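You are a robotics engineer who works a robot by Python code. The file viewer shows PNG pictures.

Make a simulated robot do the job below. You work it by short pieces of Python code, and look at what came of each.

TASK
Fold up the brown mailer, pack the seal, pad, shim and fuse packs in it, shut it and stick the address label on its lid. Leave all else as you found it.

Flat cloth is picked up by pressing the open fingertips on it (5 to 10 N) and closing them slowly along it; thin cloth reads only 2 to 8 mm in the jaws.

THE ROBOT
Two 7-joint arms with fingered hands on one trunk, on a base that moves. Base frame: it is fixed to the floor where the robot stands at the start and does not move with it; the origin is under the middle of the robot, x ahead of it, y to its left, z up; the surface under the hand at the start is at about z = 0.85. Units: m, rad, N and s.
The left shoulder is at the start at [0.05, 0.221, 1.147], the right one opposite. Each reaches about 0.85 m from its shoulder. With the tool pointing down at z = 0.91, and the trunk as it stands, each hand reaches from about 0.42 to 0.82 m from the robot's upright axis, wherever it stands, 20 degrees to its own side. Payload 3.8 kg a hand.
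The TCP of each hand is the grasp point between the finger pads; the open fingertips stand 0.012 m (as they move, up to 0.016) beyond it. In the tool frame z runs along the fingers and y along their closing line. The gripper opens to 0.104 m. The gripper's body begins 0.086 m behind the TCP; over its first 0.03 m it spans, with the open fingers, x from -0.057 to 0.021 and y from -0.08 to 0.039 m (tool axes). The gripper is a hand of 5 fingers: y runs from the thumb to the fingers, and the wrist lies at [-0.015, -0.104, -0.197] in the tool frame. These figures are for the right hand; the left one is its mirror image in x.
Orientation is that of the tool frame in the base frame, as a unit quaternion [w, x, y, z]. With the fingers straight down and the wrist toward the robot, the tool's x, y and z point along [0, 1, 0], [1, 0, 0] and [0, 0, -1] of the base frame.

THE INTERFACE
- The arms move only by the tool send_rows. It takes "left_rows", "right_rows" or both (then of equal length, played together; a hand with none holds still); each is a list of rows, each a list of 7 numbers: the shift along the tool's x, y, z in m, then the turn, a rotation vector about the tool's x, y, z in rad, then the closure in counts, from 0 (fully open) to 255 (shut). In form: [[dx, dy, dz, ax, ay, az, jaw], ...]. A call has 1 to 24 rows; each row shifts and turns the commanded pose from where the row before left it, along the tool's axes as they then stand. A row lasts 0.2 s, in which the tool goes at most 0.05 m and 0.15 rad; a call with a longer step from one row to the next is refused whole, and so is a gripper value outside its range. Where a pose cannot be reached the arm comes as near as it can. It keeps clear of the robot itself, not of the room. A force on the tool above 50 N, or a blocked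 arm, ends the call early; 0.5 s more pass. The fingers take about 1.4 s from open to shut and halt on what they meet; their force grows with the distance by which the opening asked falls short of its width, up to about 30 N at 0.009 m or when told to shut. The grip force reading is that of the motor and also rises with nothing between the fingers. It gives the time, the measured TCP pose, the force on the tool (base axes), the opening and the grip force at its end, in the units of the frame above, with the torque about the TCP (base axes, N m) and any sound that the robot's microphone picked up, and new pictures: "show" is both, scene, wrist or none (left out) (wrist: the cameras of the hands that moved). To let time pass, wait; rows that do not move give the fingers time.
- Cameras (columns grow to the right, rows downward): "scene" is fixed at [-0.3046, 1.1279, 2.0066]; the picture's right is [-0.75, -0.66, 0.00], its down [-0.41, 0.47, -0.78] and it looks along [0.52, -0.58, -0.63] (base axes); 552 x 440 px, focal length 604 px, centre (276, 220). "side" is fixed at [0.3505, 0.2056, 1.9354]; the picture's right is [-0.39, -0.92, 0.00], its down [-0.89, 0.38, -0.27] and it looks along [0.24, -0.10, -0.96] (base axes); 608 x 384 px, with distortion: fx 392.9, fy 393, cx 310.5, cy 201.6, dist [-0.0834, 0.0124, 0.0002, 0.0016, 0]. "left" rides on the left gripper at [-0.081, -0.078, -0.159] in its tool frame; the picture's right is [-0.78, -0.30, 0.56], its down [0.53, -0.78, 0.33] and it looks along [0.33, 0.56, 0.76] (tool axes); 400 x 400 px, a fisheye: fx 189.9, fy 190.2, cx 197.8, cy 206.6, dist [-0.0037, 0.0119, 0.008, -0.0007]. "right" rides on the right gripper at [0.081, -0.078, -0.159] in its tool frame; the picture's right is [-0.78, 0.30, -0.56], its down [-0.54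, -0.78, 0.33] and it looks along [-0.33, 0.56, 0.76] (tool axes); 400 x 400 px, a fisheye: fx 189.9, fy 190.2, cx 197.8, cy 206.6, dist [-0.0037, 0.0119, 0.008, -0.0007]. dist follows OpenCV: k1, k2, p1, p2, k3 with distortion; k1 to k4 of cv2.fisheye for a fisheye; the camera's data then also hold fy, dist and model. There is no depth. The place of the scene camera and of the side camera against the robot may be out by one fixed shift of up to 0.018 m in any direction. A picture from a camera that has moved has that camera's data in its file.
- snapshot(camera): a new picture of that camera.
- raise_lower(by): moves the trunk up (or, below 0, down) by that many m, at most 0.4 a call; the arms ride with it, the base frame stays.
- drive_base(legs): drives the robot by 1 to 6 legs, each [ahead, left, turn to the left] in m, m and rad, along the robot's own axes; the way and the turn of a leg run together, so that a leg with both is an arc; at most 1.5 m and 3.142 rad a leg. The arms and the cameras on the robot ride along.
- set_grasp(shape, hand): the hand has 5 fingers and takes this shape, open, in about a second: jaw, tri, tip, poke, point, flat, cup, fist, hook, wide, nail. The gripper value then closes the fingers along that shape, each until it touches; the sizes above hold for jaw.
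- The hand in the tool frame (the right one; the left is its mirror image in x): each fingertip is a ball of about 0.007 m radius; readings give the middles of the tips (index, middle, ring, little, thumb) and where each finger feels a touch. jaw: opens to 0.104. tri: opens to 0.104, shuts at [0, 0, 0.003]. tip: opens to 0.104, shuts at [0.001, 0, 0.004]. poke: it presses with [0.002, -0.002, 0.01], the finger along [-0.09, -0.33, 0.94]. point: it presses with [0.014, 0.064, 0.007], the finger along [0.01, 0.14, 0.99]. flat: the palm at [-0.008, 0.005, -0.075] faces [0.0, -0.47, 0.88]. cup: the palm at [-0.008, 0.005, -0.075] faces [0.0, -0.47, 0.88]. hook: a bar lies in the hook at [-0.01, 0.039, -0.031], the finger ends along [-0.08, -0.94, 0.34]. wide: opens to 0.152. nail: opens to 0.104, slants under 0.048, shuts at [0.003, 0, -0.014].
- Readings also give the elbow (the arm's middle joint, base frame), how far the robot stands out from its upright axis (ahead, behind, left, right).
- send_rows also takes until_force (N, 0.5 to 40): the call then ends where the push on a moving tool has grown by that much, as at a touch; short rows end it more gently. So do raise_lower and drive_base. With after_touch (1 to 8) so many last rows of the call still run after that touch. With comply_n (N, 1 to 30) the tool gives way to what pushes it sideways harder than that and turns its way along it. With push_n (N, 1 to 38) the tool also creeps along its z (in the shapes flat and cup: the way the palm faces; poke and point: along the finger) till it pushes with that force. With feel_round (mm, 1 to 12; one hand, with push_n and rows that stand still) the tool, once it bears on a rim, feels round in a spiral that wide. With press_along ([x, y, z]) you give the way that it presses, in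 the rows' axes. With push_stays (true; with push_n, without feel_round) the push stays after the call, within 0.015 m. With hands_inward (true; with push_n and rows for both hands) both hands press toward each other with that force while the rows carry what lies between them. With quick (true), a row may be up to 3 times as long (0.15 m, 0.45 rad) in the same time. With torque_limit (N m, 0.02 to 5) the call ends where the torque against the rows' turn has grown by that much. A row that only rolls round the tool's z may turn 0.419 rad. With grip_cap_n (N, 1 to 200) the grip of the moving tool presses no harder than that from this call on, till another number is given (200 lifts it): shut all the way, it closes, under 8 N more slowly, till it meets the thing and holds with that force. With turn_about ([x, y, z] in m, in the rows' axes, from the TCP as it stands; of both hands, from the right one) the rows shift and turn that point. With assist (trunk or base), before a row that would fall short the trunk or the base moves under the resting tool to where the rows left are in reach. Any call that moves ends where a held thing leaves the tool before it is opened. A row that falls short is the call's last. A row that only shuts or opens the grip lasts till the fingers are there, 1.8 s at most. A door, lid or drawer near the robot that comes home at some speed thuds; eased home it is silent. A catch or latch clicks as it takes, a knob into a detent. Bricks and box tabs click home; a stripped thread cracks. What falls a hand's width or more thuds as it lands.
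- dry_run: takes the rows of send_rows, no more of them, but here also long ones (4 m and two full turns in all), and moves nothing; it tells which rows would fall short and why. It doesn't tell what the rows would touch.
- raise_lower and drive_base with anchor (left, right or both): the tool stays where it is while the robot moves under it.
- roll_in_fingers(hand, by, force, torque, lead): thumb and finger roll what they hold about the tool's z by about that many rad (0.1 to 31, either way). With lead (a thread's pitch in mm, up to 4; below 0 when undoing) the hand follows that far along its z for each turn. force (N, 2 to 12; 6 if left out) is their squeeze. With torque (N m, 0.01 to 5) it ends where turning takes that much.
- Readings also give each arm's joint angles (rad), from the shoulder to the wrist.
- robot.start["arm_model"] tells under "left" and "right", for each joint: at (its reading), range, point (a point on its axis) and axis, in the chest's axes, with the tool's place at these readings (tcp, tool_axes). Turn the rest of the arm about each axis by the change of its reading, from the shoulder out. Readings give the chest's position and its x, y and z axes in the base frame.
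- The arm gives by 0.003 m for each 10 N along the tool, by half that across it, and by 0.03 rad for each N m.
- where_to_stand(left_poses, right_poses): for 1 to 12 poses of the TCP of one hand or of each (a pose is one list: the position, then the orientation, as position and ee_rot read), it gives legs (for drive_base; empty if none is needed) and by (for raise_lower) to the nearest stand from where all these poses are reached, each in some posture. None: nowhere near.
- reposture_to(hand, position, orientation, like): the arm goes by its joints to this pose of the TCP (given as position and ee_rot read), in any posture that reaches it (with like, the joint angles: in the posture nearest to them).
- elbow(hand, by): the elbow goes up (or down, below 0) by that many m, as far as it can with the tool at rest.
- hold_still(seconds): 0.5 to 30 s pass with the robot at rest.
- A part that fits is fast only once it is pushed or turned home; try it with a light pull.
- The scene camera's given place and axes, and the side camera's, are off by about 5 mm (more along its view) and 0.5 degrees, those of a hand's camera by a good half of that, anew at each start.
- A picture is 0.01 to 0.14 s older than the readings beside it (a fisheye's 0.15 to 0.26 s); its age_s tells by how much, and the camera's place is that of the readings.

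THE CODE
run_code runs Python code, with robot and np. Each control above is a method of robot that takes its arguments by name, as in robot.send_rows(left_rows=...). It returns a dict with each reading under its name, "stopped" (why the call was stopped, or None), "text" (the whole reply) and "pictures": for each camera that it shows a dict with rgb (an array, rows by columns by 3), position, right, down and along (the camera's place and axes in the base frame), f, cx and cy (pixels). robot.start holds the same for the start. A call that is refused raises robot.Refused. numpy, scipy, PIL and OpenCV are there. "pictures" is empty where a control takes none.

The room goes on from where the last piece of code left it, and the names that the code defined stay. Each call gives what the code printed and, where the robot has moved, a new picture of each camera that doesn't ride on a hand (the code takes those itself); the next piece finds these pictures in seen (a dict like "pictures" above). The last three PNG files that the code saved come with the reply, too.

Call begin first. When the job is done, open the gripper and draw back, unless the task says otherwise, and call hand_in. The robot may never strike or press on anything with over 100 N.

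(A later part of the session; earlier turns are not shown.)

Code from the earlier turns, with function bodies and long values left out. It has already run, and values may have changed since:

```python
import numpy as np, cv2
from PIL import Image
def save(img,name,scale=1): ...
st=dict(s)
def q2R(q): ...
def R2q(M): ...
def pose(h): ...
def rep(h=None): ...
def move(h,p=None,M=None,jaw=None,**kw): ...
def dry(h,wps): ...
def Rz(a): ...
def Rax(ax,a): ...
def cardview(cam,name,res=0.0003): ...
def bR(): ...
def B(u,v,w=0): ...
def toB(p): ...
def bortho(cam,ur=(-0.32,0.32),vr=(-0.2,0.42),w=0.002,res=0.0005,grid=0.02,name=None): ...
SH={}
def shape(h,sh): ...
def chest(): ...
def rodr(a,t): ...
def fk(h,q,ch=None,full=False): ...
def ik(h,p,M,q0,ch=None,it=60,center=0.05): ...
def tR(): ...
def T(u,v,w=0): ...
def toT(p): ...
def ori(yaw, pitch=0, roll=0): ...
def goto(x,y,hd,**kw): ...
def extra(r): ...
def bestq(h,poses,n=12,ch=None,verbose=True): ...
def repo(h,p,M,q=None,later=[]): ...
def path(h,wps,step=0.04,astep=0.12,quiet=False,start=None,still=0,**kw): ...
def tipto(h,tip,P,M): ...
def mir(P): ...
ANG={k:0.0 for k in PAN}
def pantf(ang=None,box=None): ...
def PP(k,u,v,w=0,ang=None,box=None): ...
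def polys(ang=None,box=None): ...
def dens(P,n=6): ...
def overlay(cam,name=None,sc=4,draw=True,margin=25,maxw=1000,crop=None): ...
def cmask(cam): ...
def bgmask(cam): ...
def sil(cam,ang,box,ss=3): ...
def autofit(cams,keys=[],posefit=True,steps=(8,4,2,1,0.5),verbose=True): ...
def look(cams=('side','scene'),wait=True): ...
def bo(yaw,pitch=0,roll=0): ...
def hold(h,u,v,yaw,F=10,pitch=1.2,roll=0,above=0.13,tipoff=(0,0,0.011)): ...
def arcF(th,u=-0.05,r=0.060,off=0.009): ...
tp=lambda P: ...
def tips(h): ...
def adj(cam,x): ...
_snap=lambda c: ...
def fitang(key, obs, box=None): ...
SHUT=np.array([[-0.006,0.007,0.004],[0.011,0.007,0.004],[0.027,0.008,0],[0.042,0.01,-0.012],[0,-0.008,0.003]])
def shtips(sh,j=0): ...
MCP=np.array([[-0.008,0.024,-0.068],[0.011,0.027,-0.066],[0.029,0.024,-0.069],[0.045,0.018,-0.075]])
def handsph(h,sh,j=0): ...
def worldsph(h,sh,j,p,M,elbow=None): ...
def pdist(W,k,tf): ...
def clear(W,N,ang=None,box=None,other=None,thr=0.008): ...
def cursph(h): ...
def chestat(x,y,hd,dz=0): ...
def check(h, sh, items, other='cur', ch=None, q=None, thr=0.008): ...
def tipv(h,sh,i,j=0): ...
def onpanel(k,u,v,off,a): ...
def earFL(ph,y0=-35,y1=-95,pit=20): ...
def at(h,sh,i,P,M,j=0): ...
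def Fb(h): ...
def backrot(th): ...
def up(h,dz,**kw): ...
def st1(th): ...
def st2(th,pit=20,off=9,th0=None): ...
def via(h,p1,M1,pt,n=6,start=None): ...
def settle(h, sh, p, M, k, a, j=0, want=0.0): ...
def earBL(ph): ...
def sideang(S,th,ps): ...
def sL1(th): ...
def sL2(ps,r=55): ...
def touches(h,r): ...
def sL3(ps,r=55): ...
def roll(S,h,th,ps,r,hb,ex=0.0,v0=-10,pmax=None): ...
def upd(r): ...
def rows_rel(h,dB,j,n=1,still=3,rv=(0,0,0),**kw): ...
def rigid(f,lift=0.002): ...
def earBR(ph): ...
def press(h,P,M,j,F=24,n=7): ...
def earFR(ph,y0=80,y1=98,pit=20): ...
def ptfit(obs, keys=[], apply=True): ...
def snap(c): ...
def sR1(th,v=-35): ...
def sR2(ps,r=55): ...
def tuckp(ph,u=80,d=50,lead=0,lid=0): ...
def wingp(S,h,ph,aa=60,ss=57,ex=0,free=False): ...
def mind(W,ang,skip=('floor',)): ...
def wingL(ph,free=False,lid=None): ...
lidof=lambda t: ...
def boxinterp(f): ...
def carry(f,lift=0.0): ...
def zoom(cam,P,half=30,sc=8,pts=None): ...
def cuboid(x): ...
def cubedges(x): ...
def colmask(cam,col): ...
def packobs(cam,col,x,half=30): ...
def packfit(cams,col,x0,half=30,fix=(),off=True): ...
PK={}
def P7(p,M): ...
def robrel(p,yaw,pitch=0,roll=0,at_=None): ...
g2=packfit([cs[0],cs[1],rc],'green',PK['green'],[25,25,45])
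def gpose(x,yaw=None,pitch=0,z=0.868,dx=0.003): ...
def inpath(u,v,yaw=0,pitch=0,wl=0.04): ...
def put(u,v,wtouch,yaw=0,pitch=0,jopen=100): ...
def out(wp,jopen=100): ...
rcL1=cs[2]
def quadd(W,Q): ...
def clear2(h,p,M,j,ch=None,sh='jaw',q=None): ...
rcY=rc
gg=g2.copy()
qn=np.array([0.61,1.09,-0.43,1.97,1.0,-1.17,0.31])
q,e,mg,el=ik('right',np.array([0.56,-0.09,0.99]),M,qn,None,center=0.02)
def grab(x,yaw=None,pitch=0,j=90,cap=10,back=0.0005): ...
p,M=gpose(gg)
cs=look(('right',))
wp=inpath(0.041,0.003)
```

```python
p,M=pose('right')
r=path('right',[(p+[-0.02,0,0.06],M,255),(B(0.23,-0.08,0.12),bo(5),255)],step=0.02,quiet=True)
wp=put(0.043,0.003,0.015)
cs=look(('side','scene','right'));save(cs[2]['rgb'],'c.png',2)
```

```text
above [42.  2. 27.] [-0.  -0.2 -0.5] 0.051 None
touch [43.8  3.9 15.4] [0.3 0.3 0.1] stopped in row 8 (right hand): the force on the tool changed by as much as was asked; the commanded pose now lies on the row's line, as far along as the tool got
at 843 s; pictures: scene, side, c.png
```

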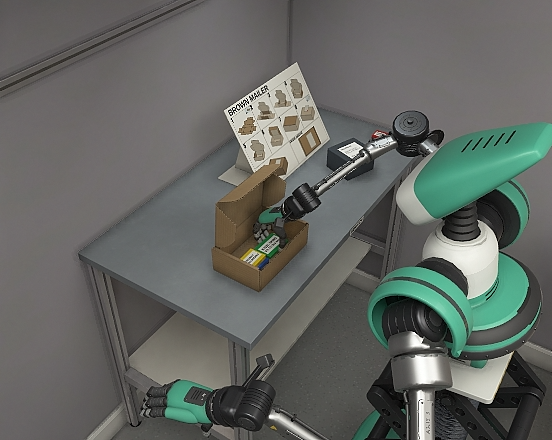

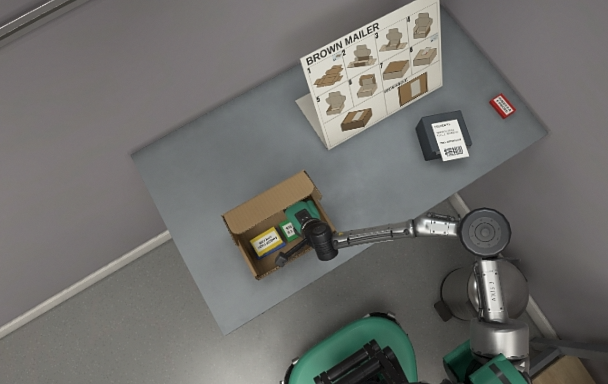

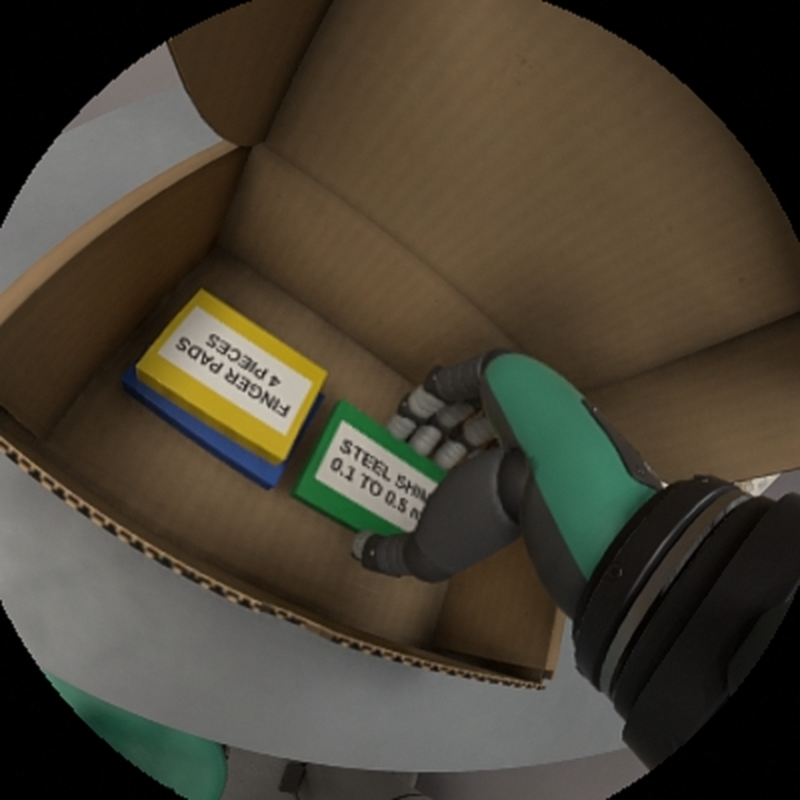

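```python
out(wp,98)
r=path('right',[(np.array([0.49,-0.2,1.02]),ori(0),70),(np.array([0.49,-0.35,1.03]),ori(-15),70)],step=0.04)
print(st['right_joint angles'],st['right_elbow'])
r1=packfit([rcY,rcL1][:1],'red',PK['red'],60)
pr=np.array([0.676,-0.587,0.863])
for x,y,hd in [(0.19,0.02,8.3),(0.12,0.02,0),(0.16,0.02,4)]:
    ch=chestat(x,y,hd)
    for yw in (-80,-70,10):
        q=bestq('right',[(pr+[0,0,0.1],ori(yw)),(pr,ori(yw))],ch=ch)
        print((x,y,hd),yw,end=' ');clear2('right',pr,ori(yw),90,ch,q=q)
```

```text
98 F [ 0.   0.1 -0.1] gap 0.0652 0.1 tcp [42.  5. 15.] [] None
  > right joints allow a turn about the tool's z of: [2.094, -3.665]
right p [ 0.4988 -0.0182  0.9712] z [-0.    0.01 -1.  ] y [0.99 0.12 0.  ] F [-0.7, 0.2, 0.6] gap 0.0652 gf 0.1
  > right joints allow a turn about the tool's z of: [1.222, -2.094]
right p [ 0.4873 -0.3488  1.0304] z [-0. -0. -1.] y [ 0.97 -0.26  0.  ] F [-0.8, 0.1, -0.6] gap 0.0755 gf 0.2
[2.433, 1.871, -1.827, 1.894, 1.243, -1.435, 0.4] [0.0852, -0.3587, 1.0856]
red [  0.6913  -0.5765 -80.112    0.05     0.0426   0.0198] off [0.1 0.2] rms 1.78
bestq (np.float64(-0.6514456918186795), np.float64(6.719880451377509e-16), array([ 0.417 ,  1.9142, -0.4734,  1.616 ,  1.2385, -1.321 ,  1.5861]), array([ 0.3194, -0.4698,  1.2185]))
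(0.19, 0.02, 8.3) -80 [ 0.676 -0.587  0.863] ik 0.000 0.80 card cam 135 wall f1 68
bestq (np.float64(-0.6988906348831323), np.float64(5.205308356535439e-16), array([ 0.7331,  1.8667, -0.7081,  1.657 ,  1.1683, -1.2778,  1.4029]), array([ 0.2993, -0.4783,  1.1974]))
(0.19, 0.02, 8.3) -70 [ 0.676 -0.587  0.863] ik 0.000 0.79 card cam 147 wall f1 67
bestq (np.float64(-0.7492039879892531), np.float64(4.0216756371228784e-16), array([ 1.6629,  1.8164, -1.4305,  1.342 ,  1.9042, -1.0839, -0.5718]), array([ 0.2753, -0.4873,  1.1361]))
(0.19, 0.02, 8.3) 10 [ 0.676 -0.587  0.863] ik 0.000 0.78 card f0 151 wall wrist 68
bestq (np.float64(-0.5165913062911913), np.float64(5.322499279899991e-16), array([ 1.2814,  0.1516,  0.754 ,  1.1705, -1.0014, -1.4905,  0.4455]), array([ 0.4391, -0.2674,  1.0235]))
(0.12, 0.02, 0) -80 [ 0.676 -0.587  0.863] ik 0.000 0.52 card cam 135 wall f1 68
bestq (np.float64(-0.5048259376269588), np.float64(5.271463911281394e-16), array([ 1.2195,  0.1868,  0.7126,  1.2404, -0.8201, -1.5023,  0.2756]), array([ 0.4305, -0.2765,  1.009 ]))
(0.12, 0.02, 0) -70 [ 0.676 -0.587  0.863] ik 0.000 0.54 card cam 147 wall f1 67
bestq (np.float64(-0.8219369524733544), np.float64(6.362656212466494e-16), array([ 1.4552,  1.2707, -1.0367,  0.9362,  1.689 , -1.1852, -0.5867]), array([ 0.2838, -0.4751,  1.113 ]))
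(0.12, 0.02, 0) 10 [ 0.676 -0.587  0.863] ik 0.000 0.87 card f0 151 wall wrist 68
bestq (np.float64(-0.46257276598476754), np.float64(6.695723080155558e-16), array([ 1.2326,  0.1151,  0.907 ,  1.4406, -1.0486, -1.4903,  0.2491]), array([ 0.4924, -0.2374,  1.0068]))
(0.16, 0.02, 4) -80 [ 0.676 -0.587  0.863] ik 0.000 0.46 card cam 135 wall f1 68
bestq (np.float64(-0.511059421919029), np.float64(6.16427287315345e-16), array([ 1.2838,  1.4909, -0.9995,  1.492 ,  0.9094, -1.4961,  1.2685]), array([ 0.2992, -0.4844,  1.1225]))
(0.16, 0.02, 4) -70 [ 0.676 -0.587  0.863] ik 0.000 0.73 card cam 147 wall f1 67
bestq (np.float64(-0.8769615321324589), np.float64(7.753913315755281e-13), array([-0.0679,  1.5319,  0.3795,  1.1943,  1.8027, -1.1302, -0.549 ]), array([ 0.2759, -0.4892,  1.1223]))
(0.16, 0.02, 4) 10 [ 0.676 -0.587  0.863] ik 0.000 1.02 card f0 151 wall wrist 68
at 855 s; pictures: scene, side
```

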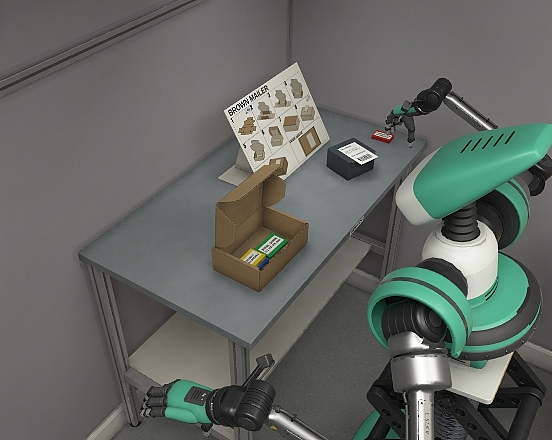

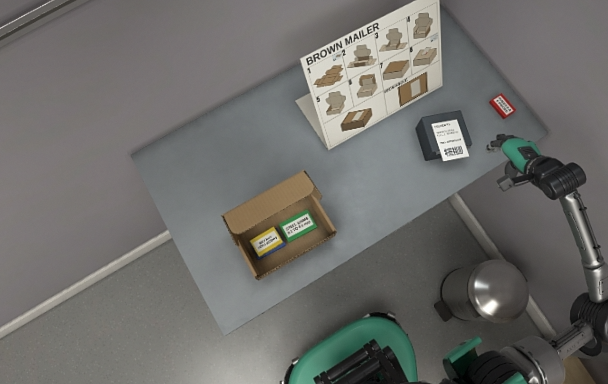

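```python
r=goto(0.10,0.03,8.3)
r=goto(0.19,0.025,8.3)
rep('right')
wpr=[(np.array([0.69,-0.53,1.0]),ori(-45),80),(np.array([0.665,-0.57,0.95]),ori(-80),80)]
print(dry('right',wpr+[(pr,ori(-80))]))
```

```text
[0.0998, 0.0232, 0.156] None
[0.1869, 0.0302, 0.136] None
right p [ 0.6738 -0.4671  1.0308] z [ 0. -0. -1.] y [ 0.96 -0.27  0.  ] F [0.7, -0.2, -0.6] gap 0.0755 gf 0.1
every row is in reach
right fingertips at the last pose, as now bent (base frame): [[0.69, -0.63, 0.859], [0.673, -0.633, 0.86], [0.656, -0.636, 0.863], [0.642, -0.64, 0.877], [0.668, -0.542, 0.86]]
at 863 s; pictures: scene, side
```

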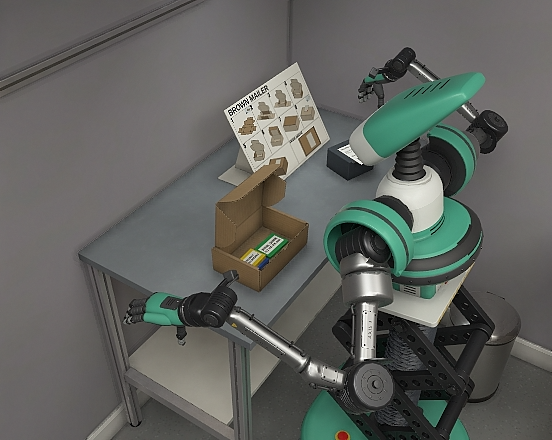

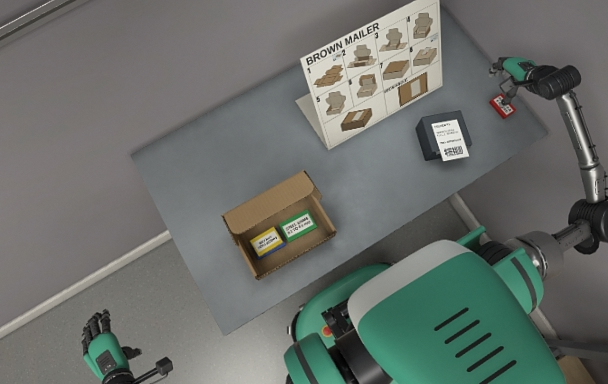

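```python
wpr=[(np.array([0.68,-0.52,1.0]),ori(-45),80),(np.array([0.64,-0.56,0.94]),ori(-80),80)]
r=path('right',wpr,step=0.03,still=2);print(st['right_elbow'],st['right_joint angles'])
rc=look(('right',))[0];save(rc['rgb'],'c.png',2.5)
r1=packfit([rc],'red',PK['red'],50)
```

```text
> right joints allow a turn about the tool's z of: [1.745, -3.142]
right p [ 0.6401 -0.561   0.9385] z [ 0.   -0.01 -1.  ] y [ 0.18 -0.98  0.01] F [-0.3, -0.2, 0.0] gap 0.0717 gf 0.1
[0.2815, -0.4778, 1.0976] [2.21, 1.813, -1.92, 1.803, 0.836, -1.653, 1.466]
red [  0.6742  -0.5785 -79.0061   0.068    0.0458   0.0106] off [-0.1 -0. ] rms 0.30
at 869 s; pictures: scene, side, c.png
```

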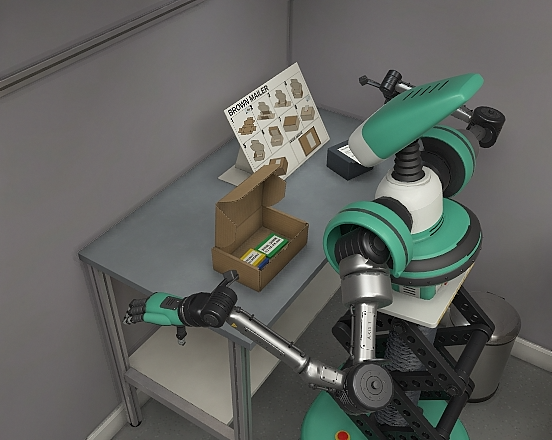

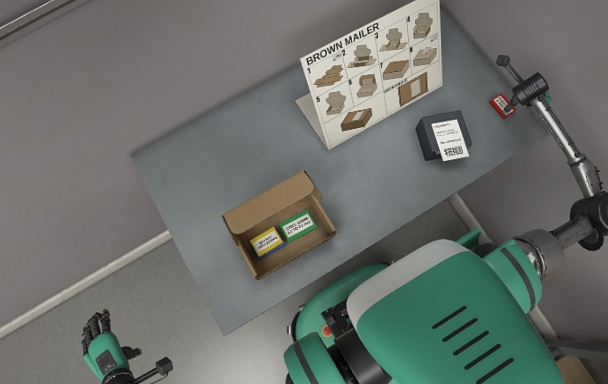

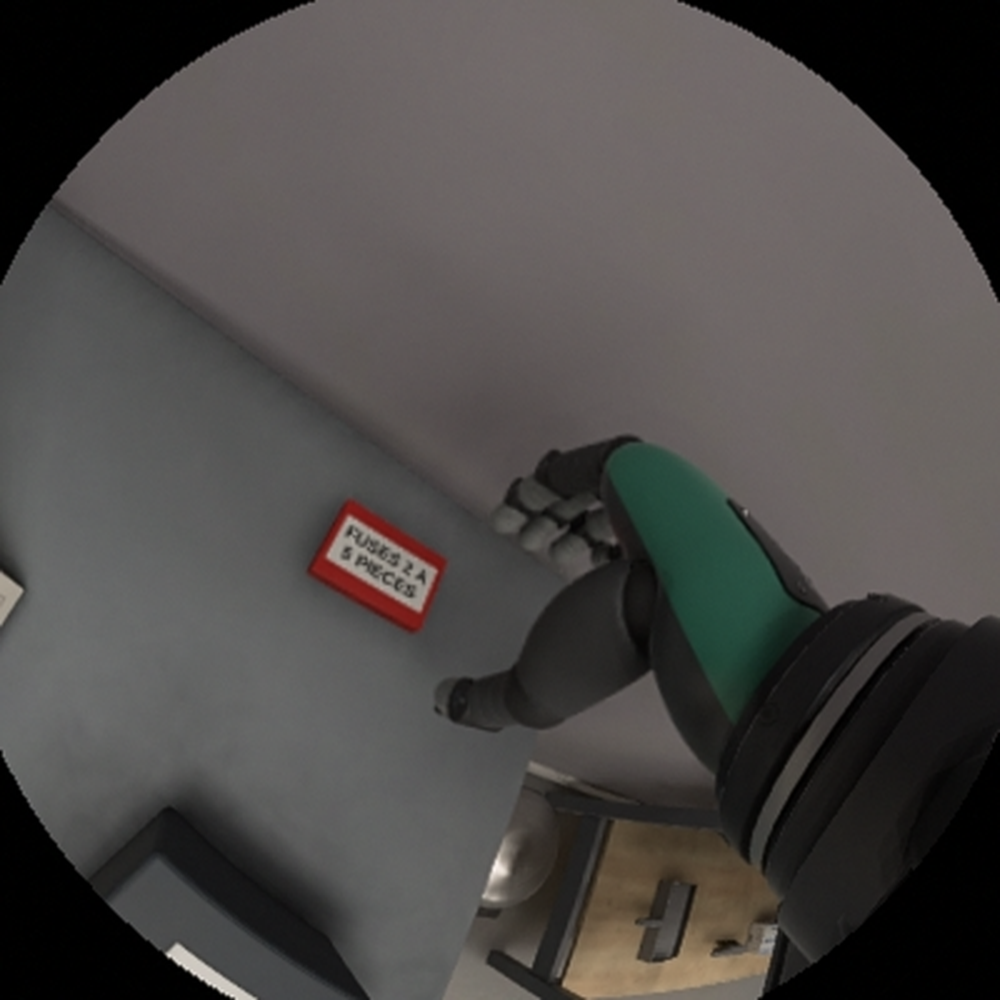

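```python
rr=r1.copy();rr[1]=-0.5775
p,M=gpose(rr)
r=path('right',[(p+[0,0,0.045],M,75)],step=0.02,still=2)
r=path('right',[(p+[0,0,0.012],M,75)],step=0.012,still=2)
rc=look(('right',))[0]
Image.fromarray(zoom(rc,(rr[0],rr[1],0.86),80,5,cubedges(rr))).save('b.png')
z0=grab(rr,j=80,cap=10,back=0.001)
cs=look(('right',));save(cs[0]['rgb'],'c.png',2)
```

```text
> right joints allow a turn about the tool's z of: [1.571, -2.443]
right p [ 0.6775 -0.5769  0.9126] z [-0.  0. -1.] y [ 0.19 -0.98 -0.  ] F [-0.6, 0.0, 0.2] gap 0.0743 gf 0.0
  > right joints allow a turn about the tool's z of: [1.571, -2.443]
right p [ 0.6773 -0.5764  0.88  ] z [-0.  0. -1.] y [ 0.19 -0.98 -0.  ] F [0.9, -1.0, 0.2] gap 0.0743 gf 0.1
touch [ 0.675  -0.576   0.8612] [0.1, 0.0, 1.2] True [0.0074 0.0069 0.0116 0.0244 0.0084]
80 F [ 0.6 -0.4  0.6] gap 0.0726 0.0 tcp [775.   8.  13.] [] None
255 F [-0.2 -0.2  0.3] gap 0.0397 10.0 tcp [775.   8.  13.] [(0, [796.0, 15.0, 8.0]), (1, [796.0, -2.0, 8.0]), (2, [797.0, -18.0, 12.0]), (4, [748.0, 7.0, 9.0])] None
[0.0087 0.009  0.0126 0.0247 0.0094]
lifted 0.0406 [-0.1, -0.3, 0.5] [[0.006, 0.0208, 0.0037], [-0.0105, 0.0194, 0.0037], [-0.0282, 0.0197, -0.0001], None, [0.0005, -0.0268, 0.0026]] None
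at 886 s; pictures: scene, side, b.png, c.png
```

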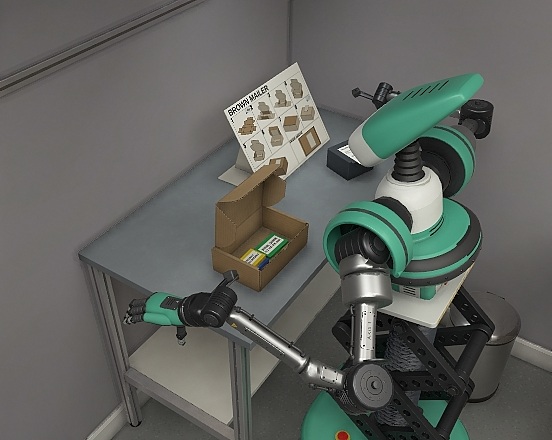

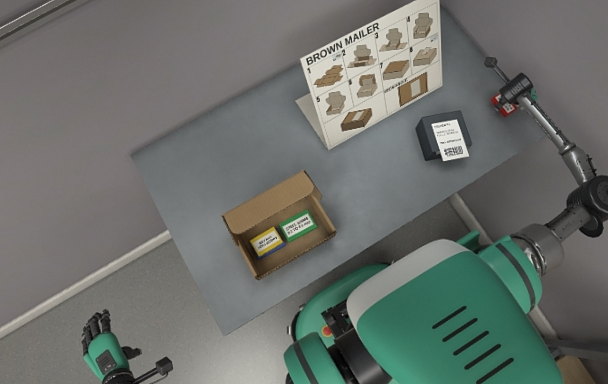

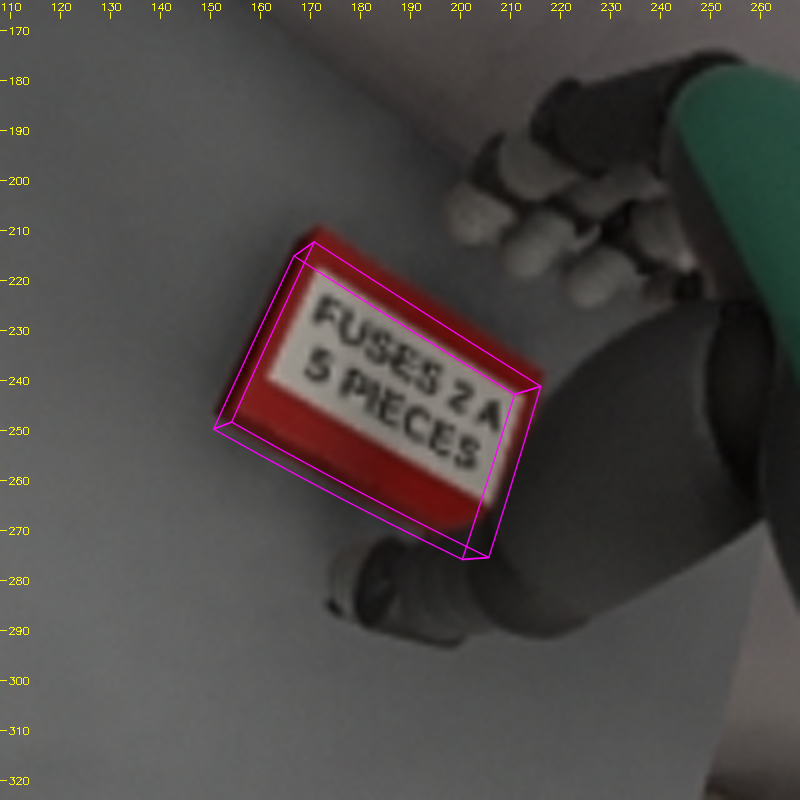

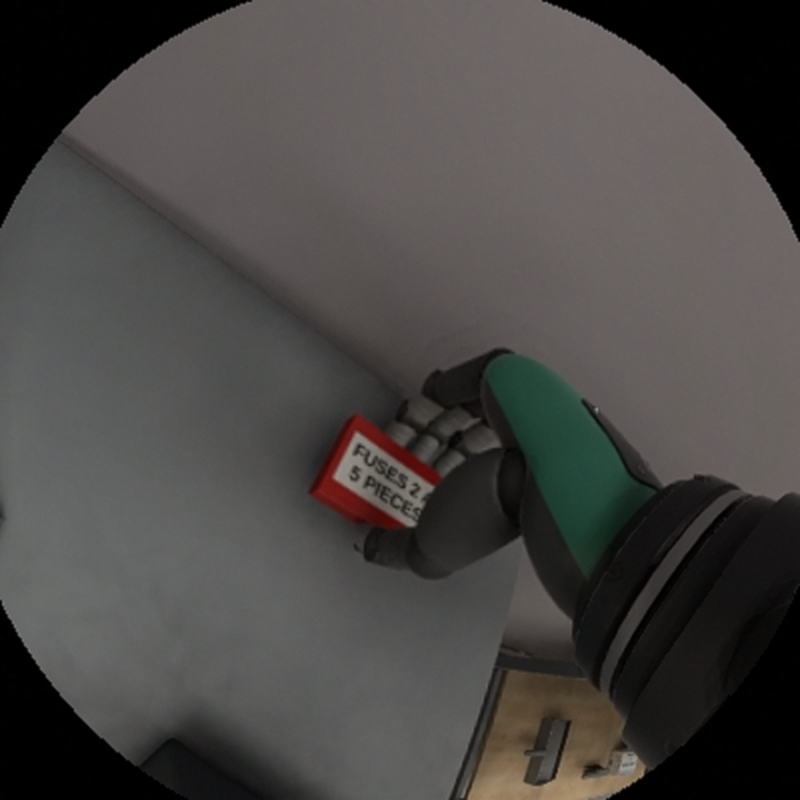

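```python
p,M=pose('right')
r=path('right',[(p+[0,0.01,0.06],M,255),(np.array([0.67,-0.52,1.0]),ori(-40),255),(np.array([0.67,-0.47,1.01]),ori(0),255)],step=0.03,still=1)
r=goto(0.0,0.14,8.3)
r=path('right',[(np.array([0.52,-0.36,0.99]),ori(0),255)],step=0.03,still=1)
rcL3=look(('right',))[0];save(rcL3['rgb'],'b.png',2.5)
r=path('right',[(np.array([0.5,-0.18,1.0]),bo(0),255)],step=0.035,still=1);print(st['right_elbow'],st['right_joint angles'])
wp=inpath(0.043,0.003,wl=0.04)
print(dry('right',wp))
wp=put(0.043,0.003,0.028)
cs=look(('side','scene','right'));save(cs[2]['rgb'],'c.png',2)
```

```text
> right_touch: [[0.0055, 0.0208, 0.0048], [-0.0095, 0.0202, 0.0042], [-0.0268, 0.0198, 0.0005], -, [0.0003, -0.0279, 0.0031]]
  > right joints allow a turn about the tool's z of: [1.571, -1.92]
right p [ 0.6716 -0.4705  1.011 ] z [ 0.  0. -1.] y [1. 0. 0.] F [0.0, -0.7, 0.1] gap 0.0406 gf 9.9
[0.0013, 0.1383, 0.146] None
  > right_touch: [[0.005, 0.0205, 0.0034], [-0.0105, 0.0201, 0.004], [-0.0268, 0.0202, 0.0001], -, [0.0007, -0.0271, 0.0031]]
  > right joints allow a turn about the tool's z of: [2.618, -1.745]
right p [ 0.5214 -0.3588  0.9909] z [-0.  0. -1.] y [ 1.  0. -0.] F [-0.4, -0.5, -0.7] gap 0.0406 gf 9.9
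  > right_touch: [[0.0065, 0.0212, 0.0042], [-0.0099, 0.0204, 0.004], [-0.0272, 0.0192, -0.0006], -, [0.0003, -0.0268, 0.0033]]
  > right joints allow a turn about the tool's z of: [2.618, -3.316]
right p [ 0.4972 -0.182   1.0025] z [-0.  0. -1.] y [ 0.99  0.12 -0.  ] F [-0.5, -0.7, -0.2] gap 0.0406 gf 10.1
[0.1178, -0.3647, 1.1105] [2.21, 1.735, -1.756, 2.164, 1.375, -1.267, 0.48]
every row is in reach
right fingertips at the last pose, as now bent (base frame): [[0.604, 0.16, 0.885], [0.607, 0.143, 0.885], [0.608, 0.127, 0.889], [0.607, 0.111, 0.901], [0.547, 0.147, 0.885]]
above [44.  3. 40.] [-0.2  0.1 -0. ] 0.04 None
touch [41.1  1.6 24.7] [-0.8 -0.7  0.8] stopped in row 10 (right hand): the force on the tool changed by as much as was asked; the commanded pose now lies on the row's line, as far along as the tool got
at 913 s; pictures: scene, side, b.png, c.png
```

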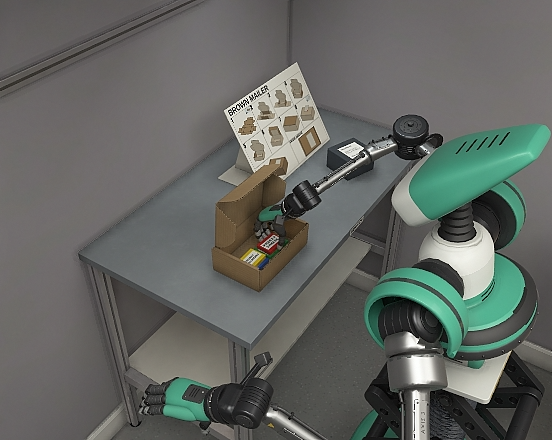

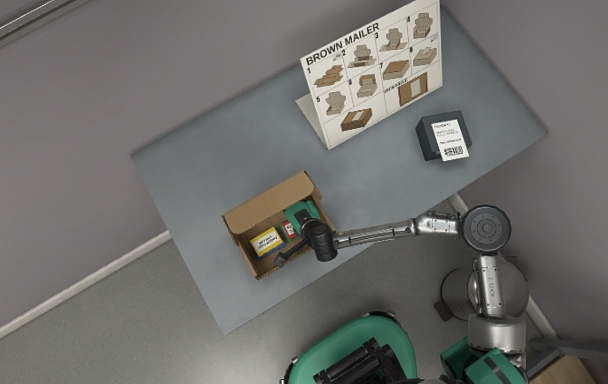

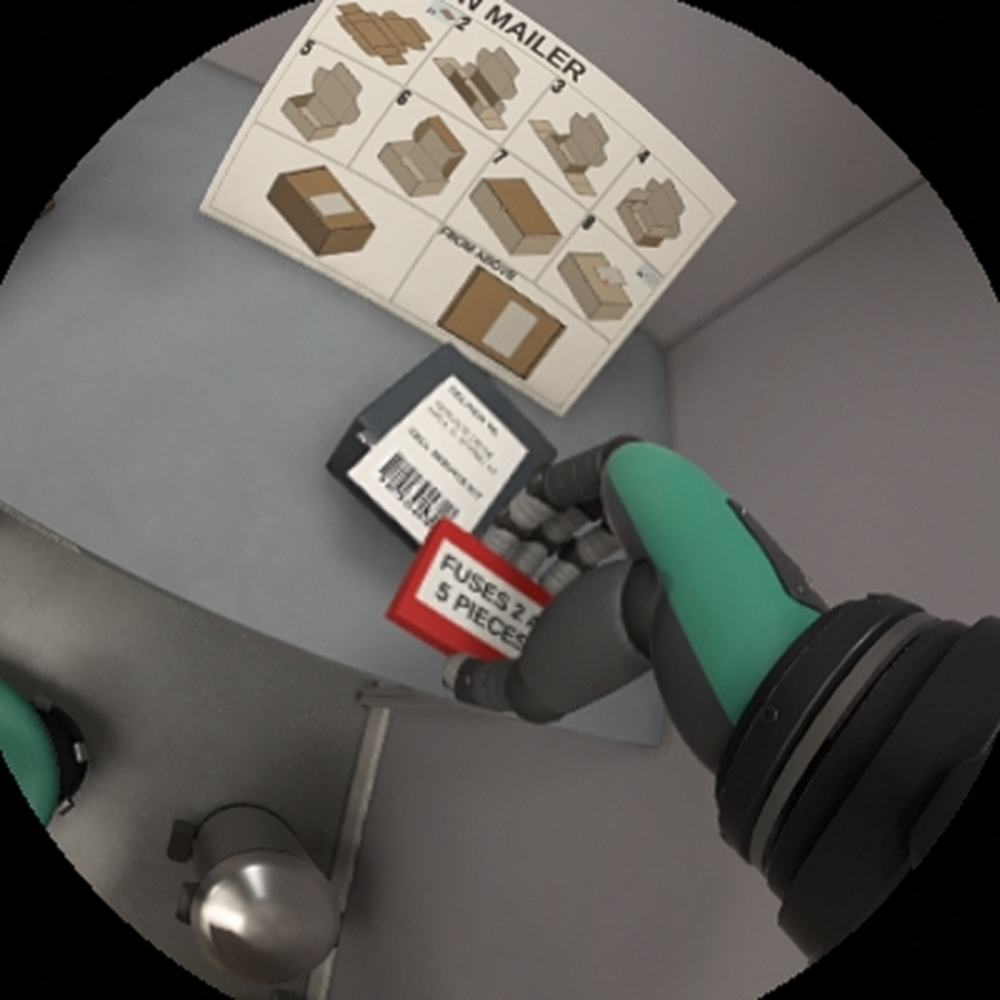

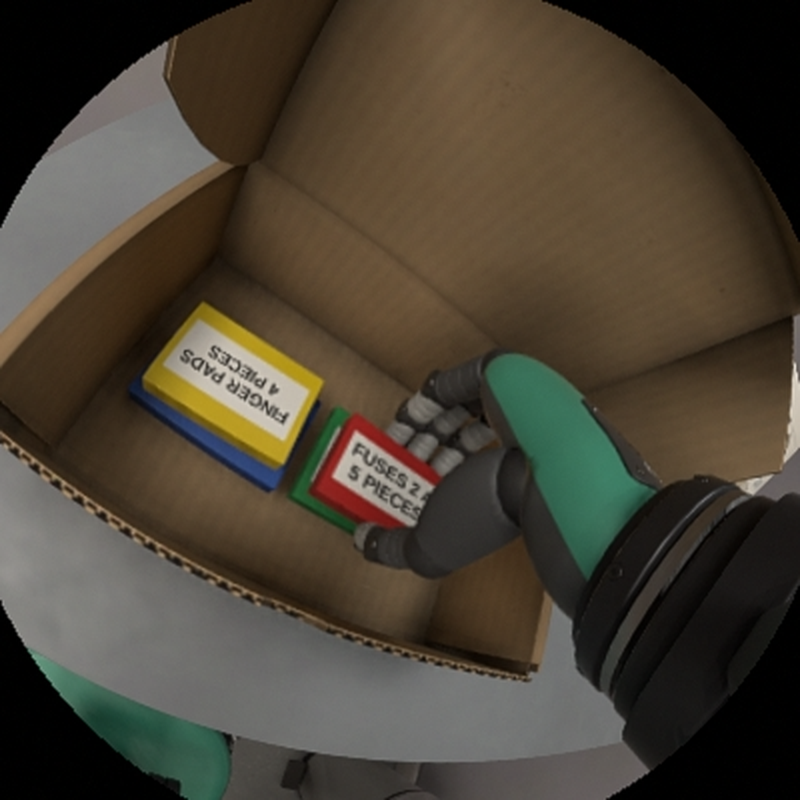

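```python
out(wp,120)
r=path('right',[(B(0.19,-0.06,0.075),bo(0),120)],step=0.02,still=2)
cs=look(('side','scene','right'));autofit(cs[:2],[]);rcW=cs[2]
save(cs[2]['rgb'],'c.png',2.5);overlay(cs[2],'b.png',sc=5,crop=(60,10,260,210))
```

```text
120 F [-0.1 -0.1  0.7] gap 0.0549 0.0 tcp [42.  2. 24.] [] None
  > right joints allow a turn about the tool's z of: [2.094, -3.665]
right p [ 0.4971 -0.0203  0.971 ] z [-0.01 -0.   -1.  ] y [ 0.99  0.13 -0.01] F [0.4, 0.6, 0.2] gap 0.0549 gf 0.1
  > right joints allow a turn about the tool's z of: [2.094, -3.665]
right p [ 0.5314 -0.0028  0.925 ] z [ 0.  0. -1.] y [0.99 0.12 0.  ] F [-1.0, 0.0, 0.8] gap 0.0549 gf 0.1
fit 5817->5815 {'c': array([0.5699, 0.1925, 0.85  ]), 'a': np.float64(7.300000000000001)} T [0.2754 0.1492] {'front': 88, 'back': 85, 'eFR': 90, 'eFL': 90, 'eBR': 90, 'eBL': 90, 'lid': 12, 'tuck': 56, 'wR': 81, 'wL': 87, 'sR': 90, 'sL': 90, 'tR': 90, 'tL': 90, 'iR': 90, 'iL': 90}
at 926 s; pictures: scene, side, c.png, b.png
```

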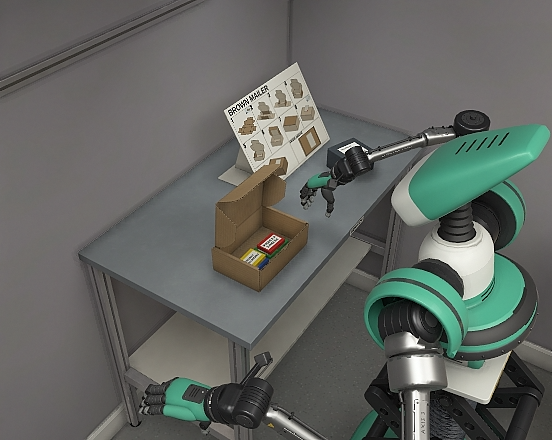

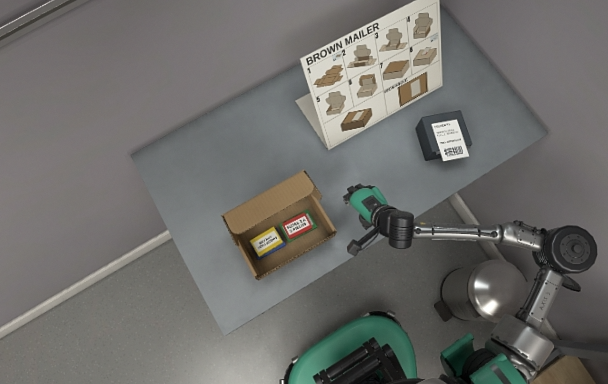

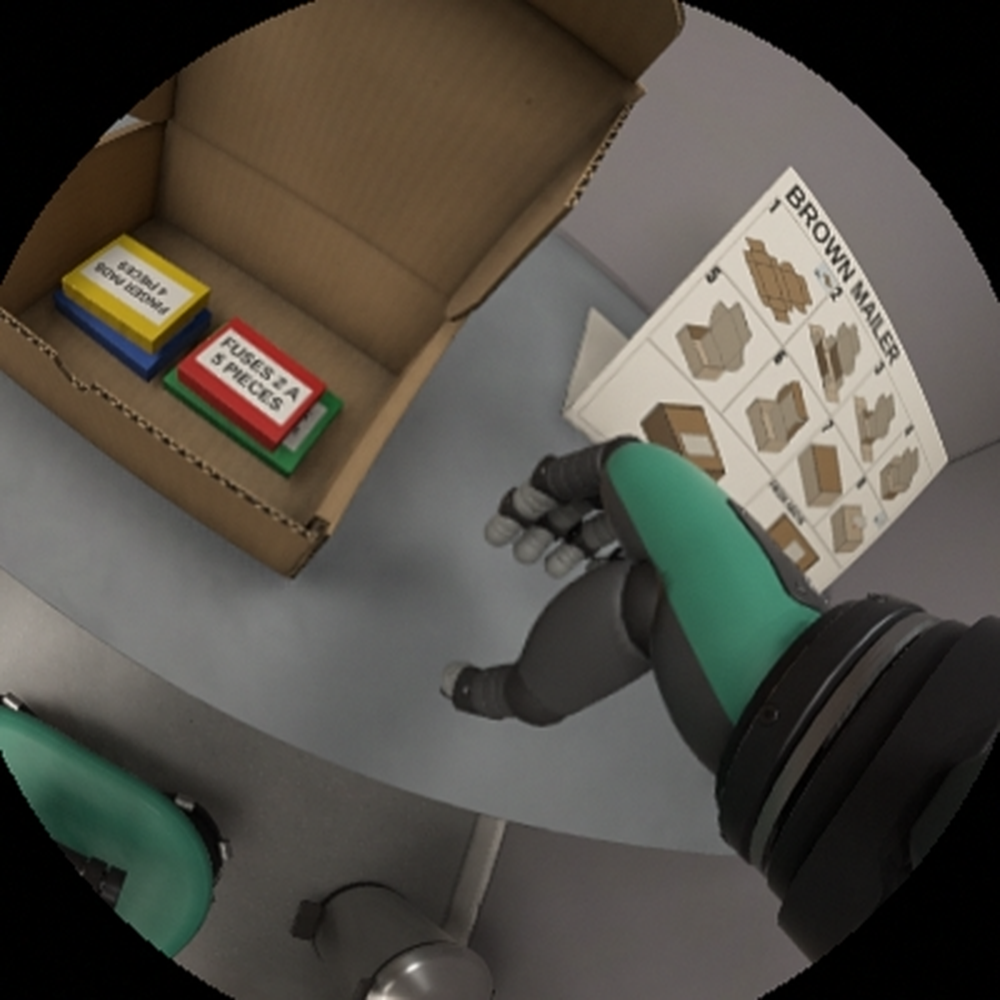

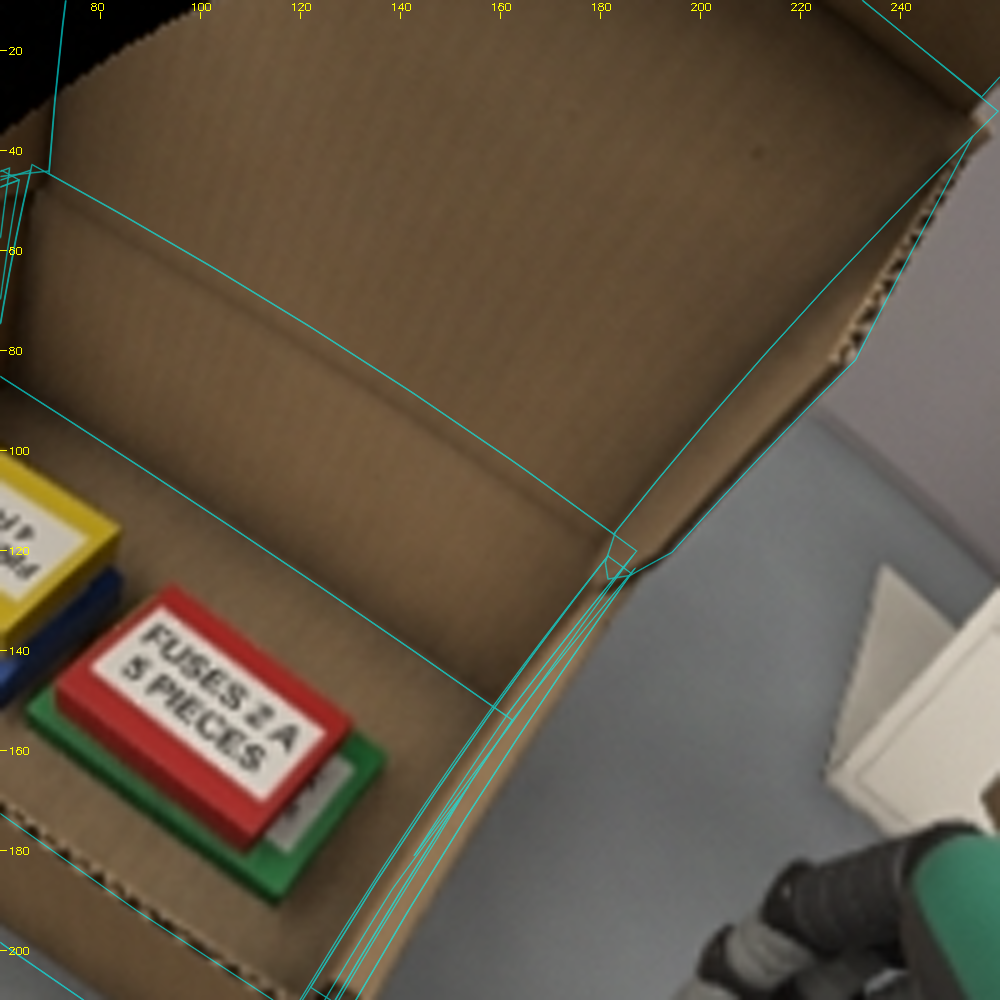

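```python
im=rcW['rgb'][85:165,145:225].astype(float);im=np.clip((im/255)**0.7*300,0,255).astype(np.uint8)
Image.fromarray(cv2.resize(im,None,fx=12,fy=12,interpolation=cv2.INTER_CUBIC)).save('a.png')
print(toB(rcW['position']))
print(SH['jaw'],SHUT,MCP, SH.keys())
```

```text
[ 0.1092 -0.1401  0.2342]
[[-0.0063  0.058   0.0033]
 [ 0.0108  0.0594  0.0041]
 [ 0.0283  0.0595  0.0006]
 [ 0.0431  0.0566 -0.0189]
 [-0.0009 -0.0585  0.002 ]] [[-0.006  0.007  0.004]
 [ 0.011  0.007  0.004]
 [ 0.027  0.008  0.   ]
 [ 0.042  0.01  -0.012]
 [ 0.    -0.008  0.003]] [[-0.008  0.024 -0.068]
 [ 0.011  0.027 -0.066]
 [ 0.029  0.024 -0.069]
 [ 0.045  0.018 -0.075]] dict_keys(['point', 'poke', 'flat', 'hook', 'tip', 'tri', 'nail', 'jaw'])
at 926 s; pictures: a.png
```

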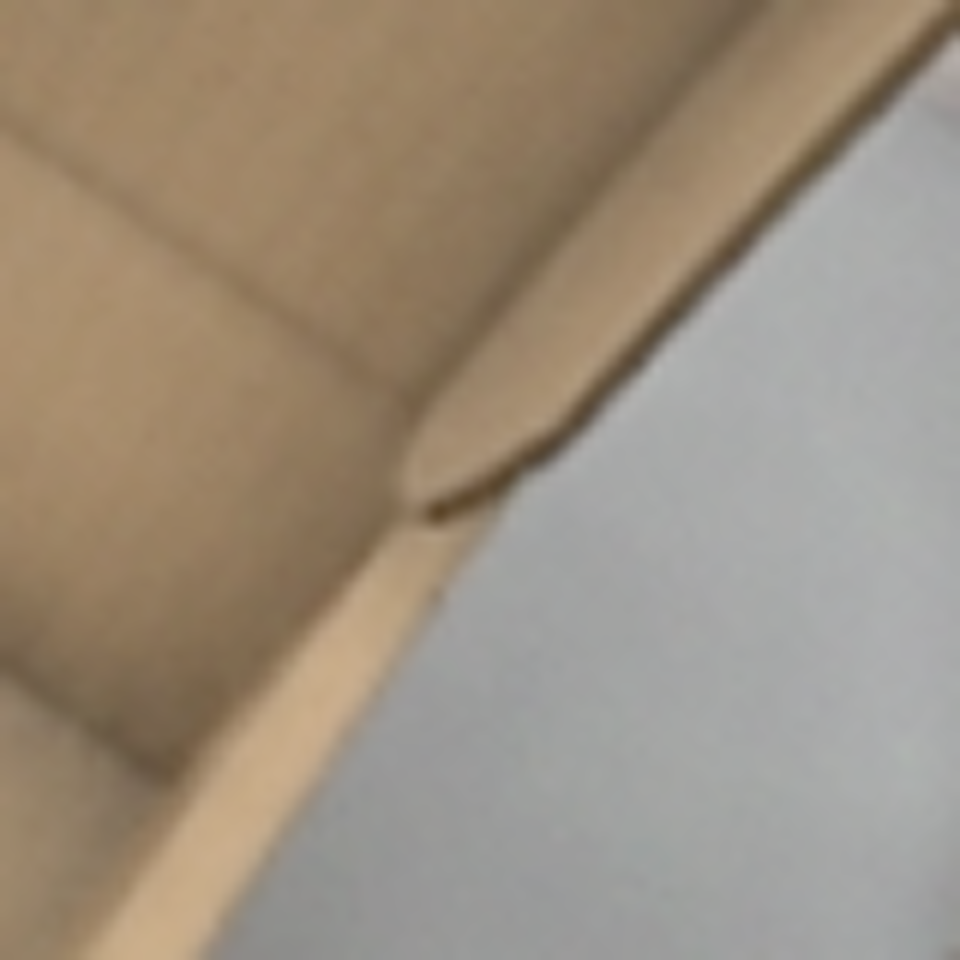

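```python
def pinchT(ph,lid,pitch,u=0,d=56,yaw=0):
    ang=dict(ANG,tuck=ph,lid=lid);M=bo(yaw,pitch)
    return PP('tuck',u,306+d,0,ang)-M@np.array([0,-0.001,0.003]),M
def closer(lid,ph,d,pitch,u=10,yaw=0,off=8.5,j=0):
    return at('left','jaw',4,onpanel('tuck',u,306+d,off,{'lid':lid,'tuck':ph}),bo(yaw,pitch),j)
def guide(lid,wa,s=95,d=56,pitch=55,yaw=85,j=130,off=8.5):
    return at('right','jaw',0,onpanel('wR',108+d,156+s,off,{'lid':lid,'wR':wa}),bo(yaw,pitch,0),j)
def backstop(u=-0.02,w=0.055,roll=-20,pitch=5,gap=0.0):
    return at('right','jaw',0,B(u,0.0835+0.007+gap,w),bo(90,pitch,roll),0)
LP=[pinchT(56,12,63),pinchT(80,12,83),pinchT(105,12,98)]
LC=[closer(12,72,62,35),closer(30,78,59,28),closer(48,82,56,20),closer(60,103,50,10),closer(70,103,48,10)]
RG=[guide(12,81),guide(40,92)]
RB=[backstop(roll=20),backstop(roll=-20)]
print([ (toB(p)*1000).round() for p,M in LP+LC+RG+RB],RB[0][1][:,2],RB[1][1][:,2])
for x,y,hd,dz in [(0.03,0.1,8.3,0),(0.08,0.06,8.3,0),(0.08,0.06,8.3,0.06),(0.08,0.12,8.3,0.06),(0.08,0.08,15,0.06)]:
    ch=chestat(x,y,hd,dz);print((x,y,hd,dz))
    for h,P in (('left',LP),('left',LC),('right',RG),('right',RB[:1]),('right',RB[1:])):
        print('  ',h,end=' ');bestq(h,P,n=6,ch=ch)
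```

```text
[array([  0.,  13., 256.]), array([  0.,   7., 233.]), array([  0.,  11., 208.]), array([  9.,  53., 284.]), array([  9.,  12., 240.]), array([  9., -15., 186.]), array([  9.,  -8., 135.]), array([  9., -13., 110.]), array([147.,  23., 143.]), array([136., -12., 101.]), array([38., 96., 51.]), array([38., 97., 55.])] [-0.349   0.0432 -0.9361] [ 0.3269  0.1297 -0.9361]
(0.03, 0.1, 8.3, 0)
   left bestq (np.float64(-0.33648452040589616), np.float64(4.500246473716408e-16), array([ 0.8952,  0.3269, -0.887 ,  2.1768, -0.602 , -1.2836,  0.9546]), array([0.2416, 0.4284, 0.9208]))
   left bestq (np.float64(-0.36876711189691647), np.float64(3.80898619795751e-16), array([ 1.6899,  0.4368, -1.1855,  1.8702,  0.4121, -1.5429,  1.1803]), array([0.3112, 0.4657, 1.1179]))
   right bestq (np.float64(-0.5319484020929224), np.float64(3.9832543263883596e-16), array([ 0.8358,  0.4282, -0.1124,  1.2905,  2.0071, -1.4752, -1.2086]), array([ 0.3203, -0.1995,  0.9292]))
   right bestq (np.float64(-0.36263648757866), np.float64(0.0536299775365366), array([ 1.5462,  0.0663, -0.9422,  0.3975,  1.7028, -1.6409, -1.1089]), array([ 0.4041, -0.063 ,  1.0813]))
   right bestq (np.float64(-0.8236148326635186), np.float64(2.448746647933174e-16), array([ 1.3356,  0.4222, -0.9887,  1.2216,  1.5064, -1.1198, -1.1064]), array([ 0.389 , -0.1679,  1.0269]))
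(0.08, 0.06, 8.3, 0)
   left bestq (np.float64(-0.10552980522754973), np.float64(8.530480974252838e-16), array([ 0.764 ,  0.4684, -0.8044,  2.4077, -0.5667, -1.3091,  0.9102]), array([0.2519, 0.4238, 0.9085]))
   left bestq (np.float64(-0.23791497612441148), np.float64(2.97938201186551e-16), array([ 1.7142,  0.6387, -1.1852,  2.1095,  0.5038, -1.5846,  1.2311]), array([0.3282, 0.4748, 1.1253]))
   right bestq (np.float64(-0.6651093697871169), np.float64(4.516474277439893e-16), array([ 0.673 ,  0.4205, -0.125 ,  1.5788,  1.9772, -1.342 , -1.1116]), array([ 0.3372, -0.242 ,  0.9003]))
   right bestq (np.float64(-0.3512110851468258), np.float64(0.01402062265944386), array([ 1.5198, -0.0385, -0.8124,  0.3861,  1.5711, -1.6211, -1.0566]), array([ 0.4476, -0.0754,  1.077 ]))
   right bestq (np.float64(-0.8431914195846402), np.float64(4.261383103902093e-16), array([ 1.3229,  0.4418, -1.0672,  1.4266,  1.4276, -1.0575, -0.8924]), array([ 0.4363, -0.2127,  1.0224]))
(0.08, 0.06, 8.3, 0.06)
   left bestq (np.float64(-0.1427322946586851), np.float64(6.816191229548188e-16), array([ 0.5589,  0.4856, -0.814 ,  2.3705, -0.758 , -1.1607,  1.0101]), array([0.2041, 0.4211, 0.9404]))
   left bestq (np.float64(-0.21310847292937796), np.float64(4.1336132815368154e-16), array([ 1.4442,  0.6233, -1.1115,  2.1659,  0.2844, -1.5813,  1.1891]), array([0.3231, 0.4708, 1.1196]))
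   right bestq (np.float64(-0.6411220138590383), np.float64(6.232092851486359e-16), array([ 0.6008,  0.3926, -0.1315,  1.4958,  1.9747, -1.366 , -1.2629]), array([ 0.3212, -0.2365,  0.9468]))
   right bestq (np.float64(-0.3663041150757387), np.float64(0.02330414081496931), array([ 1.4079, -0.0351, -0.77  ,  0.4098,  1.4911, -1.5631, -1.1132]), array([ 0.4416, -0.0782,  1.1058]))
   right bestq (np.float64(-0.827259100881645), np.float64(4.108604902186641e-16), array([ 1.2171,  0.4258, -1.0743,  1.3839,  1.3841, -0.9801, -0.9662]), array([ 0.4252, -0.2098,  1.0548]))
(0.08, 0.12, 8.3, 0.06)
   left bestq (np.float64(-0.2429660597477925), np.float64(5.824341010601501e-16), array([ 0.6048,  0.2885, -0.9423,  2.2703, -0.8833, -1.2271,  0.961 ]), array([0.2283, 0.427 , 0.9282]))
   left bestq (np.float64(-0.23377083412153343), np.float64(5.068786019075972e-16), array([ 1.4796,  0.4208, -1.1712,  2.0746,  0.2164, -1.682 ,  1.2212]), array([0.3567, 0.4807, 1.1202]))
   right bestq (np.float64(-0.5341075985048254), np.float64(4.96192133018698e-16), array([ 0.574 ,  0.4677, -0.0382,  1.4628,  2.0429, -1.473 , -1.2833]), array([ 0.3145, -0.2003,  0.9526]))
   right bestq (np.float64(-0.16517991252116554), np.float64(0.00027246615621317224), array([ 1.5001, -0.009 , -0.9136,  0.2001,  1.6663, -1.6132, -1.2784]), array([ 0.4479, -0.0221,  1.1289]))
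   right bestq (np.float64(-0.9788273467659871), np.float64(4.1478422230886624e-16), array([ 1.153 ,  0.5774, -1.0041,  1.489 ,  1.4457, -1.0138, -1.0376]), array([ 0.4087, -0.1942,  1.051 ]))
(0.08, 0.08, 15, 0.06)
   left bestq (np.float64(-0.26062630741514203), np.float64(3.590195325587049e-16), array([ 0.648 ,  0.3236, -0.9417,  2.2526, -0.7765, -1.1346,  0.9896]), array([0.1983, 0.4144, 0.9364]))
   left bestq (np.float64(-0.3368508721289234), np.float64(7.198237089880328e-16), array([ 1.4691,  0.4056, -1.1597,  2.04  ,  0.2467, -1.5579,  1.1684]), array([0.3145, 0.4668, 1.1174]))
   right bestq (np.float64(-0.6108720026549077), np.float64(2.557804461565677e-16), array([ 0.4407,  0.4816,  0.0698,  1.599 ,  2.0161, -1.3963, -1.2451]), array([ 0.3206, -0.2254,  0.9406]))
   right bestq (np.float64(-0.4769596994907028), np.float64(3.30966896655609e-16), array([ 1.3691,  0.2421, -0.9498,  0.6314,  1.7387, -1.5302, -1.0431]), array([ 0.4694, -0.0915,  1.0919]))
   right bestq (np.float64(-0.9514776885638625), np.float64(6.809084028364647e-16), array([ 1.1363,  0.666 , -1.0072,  1.5618,  1.3982, -0.9628, -0.916 ]), array([ 0.4362, -0.2187,  1.0548]))
at 926 s; pictures: none, as the robot has not moved
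```

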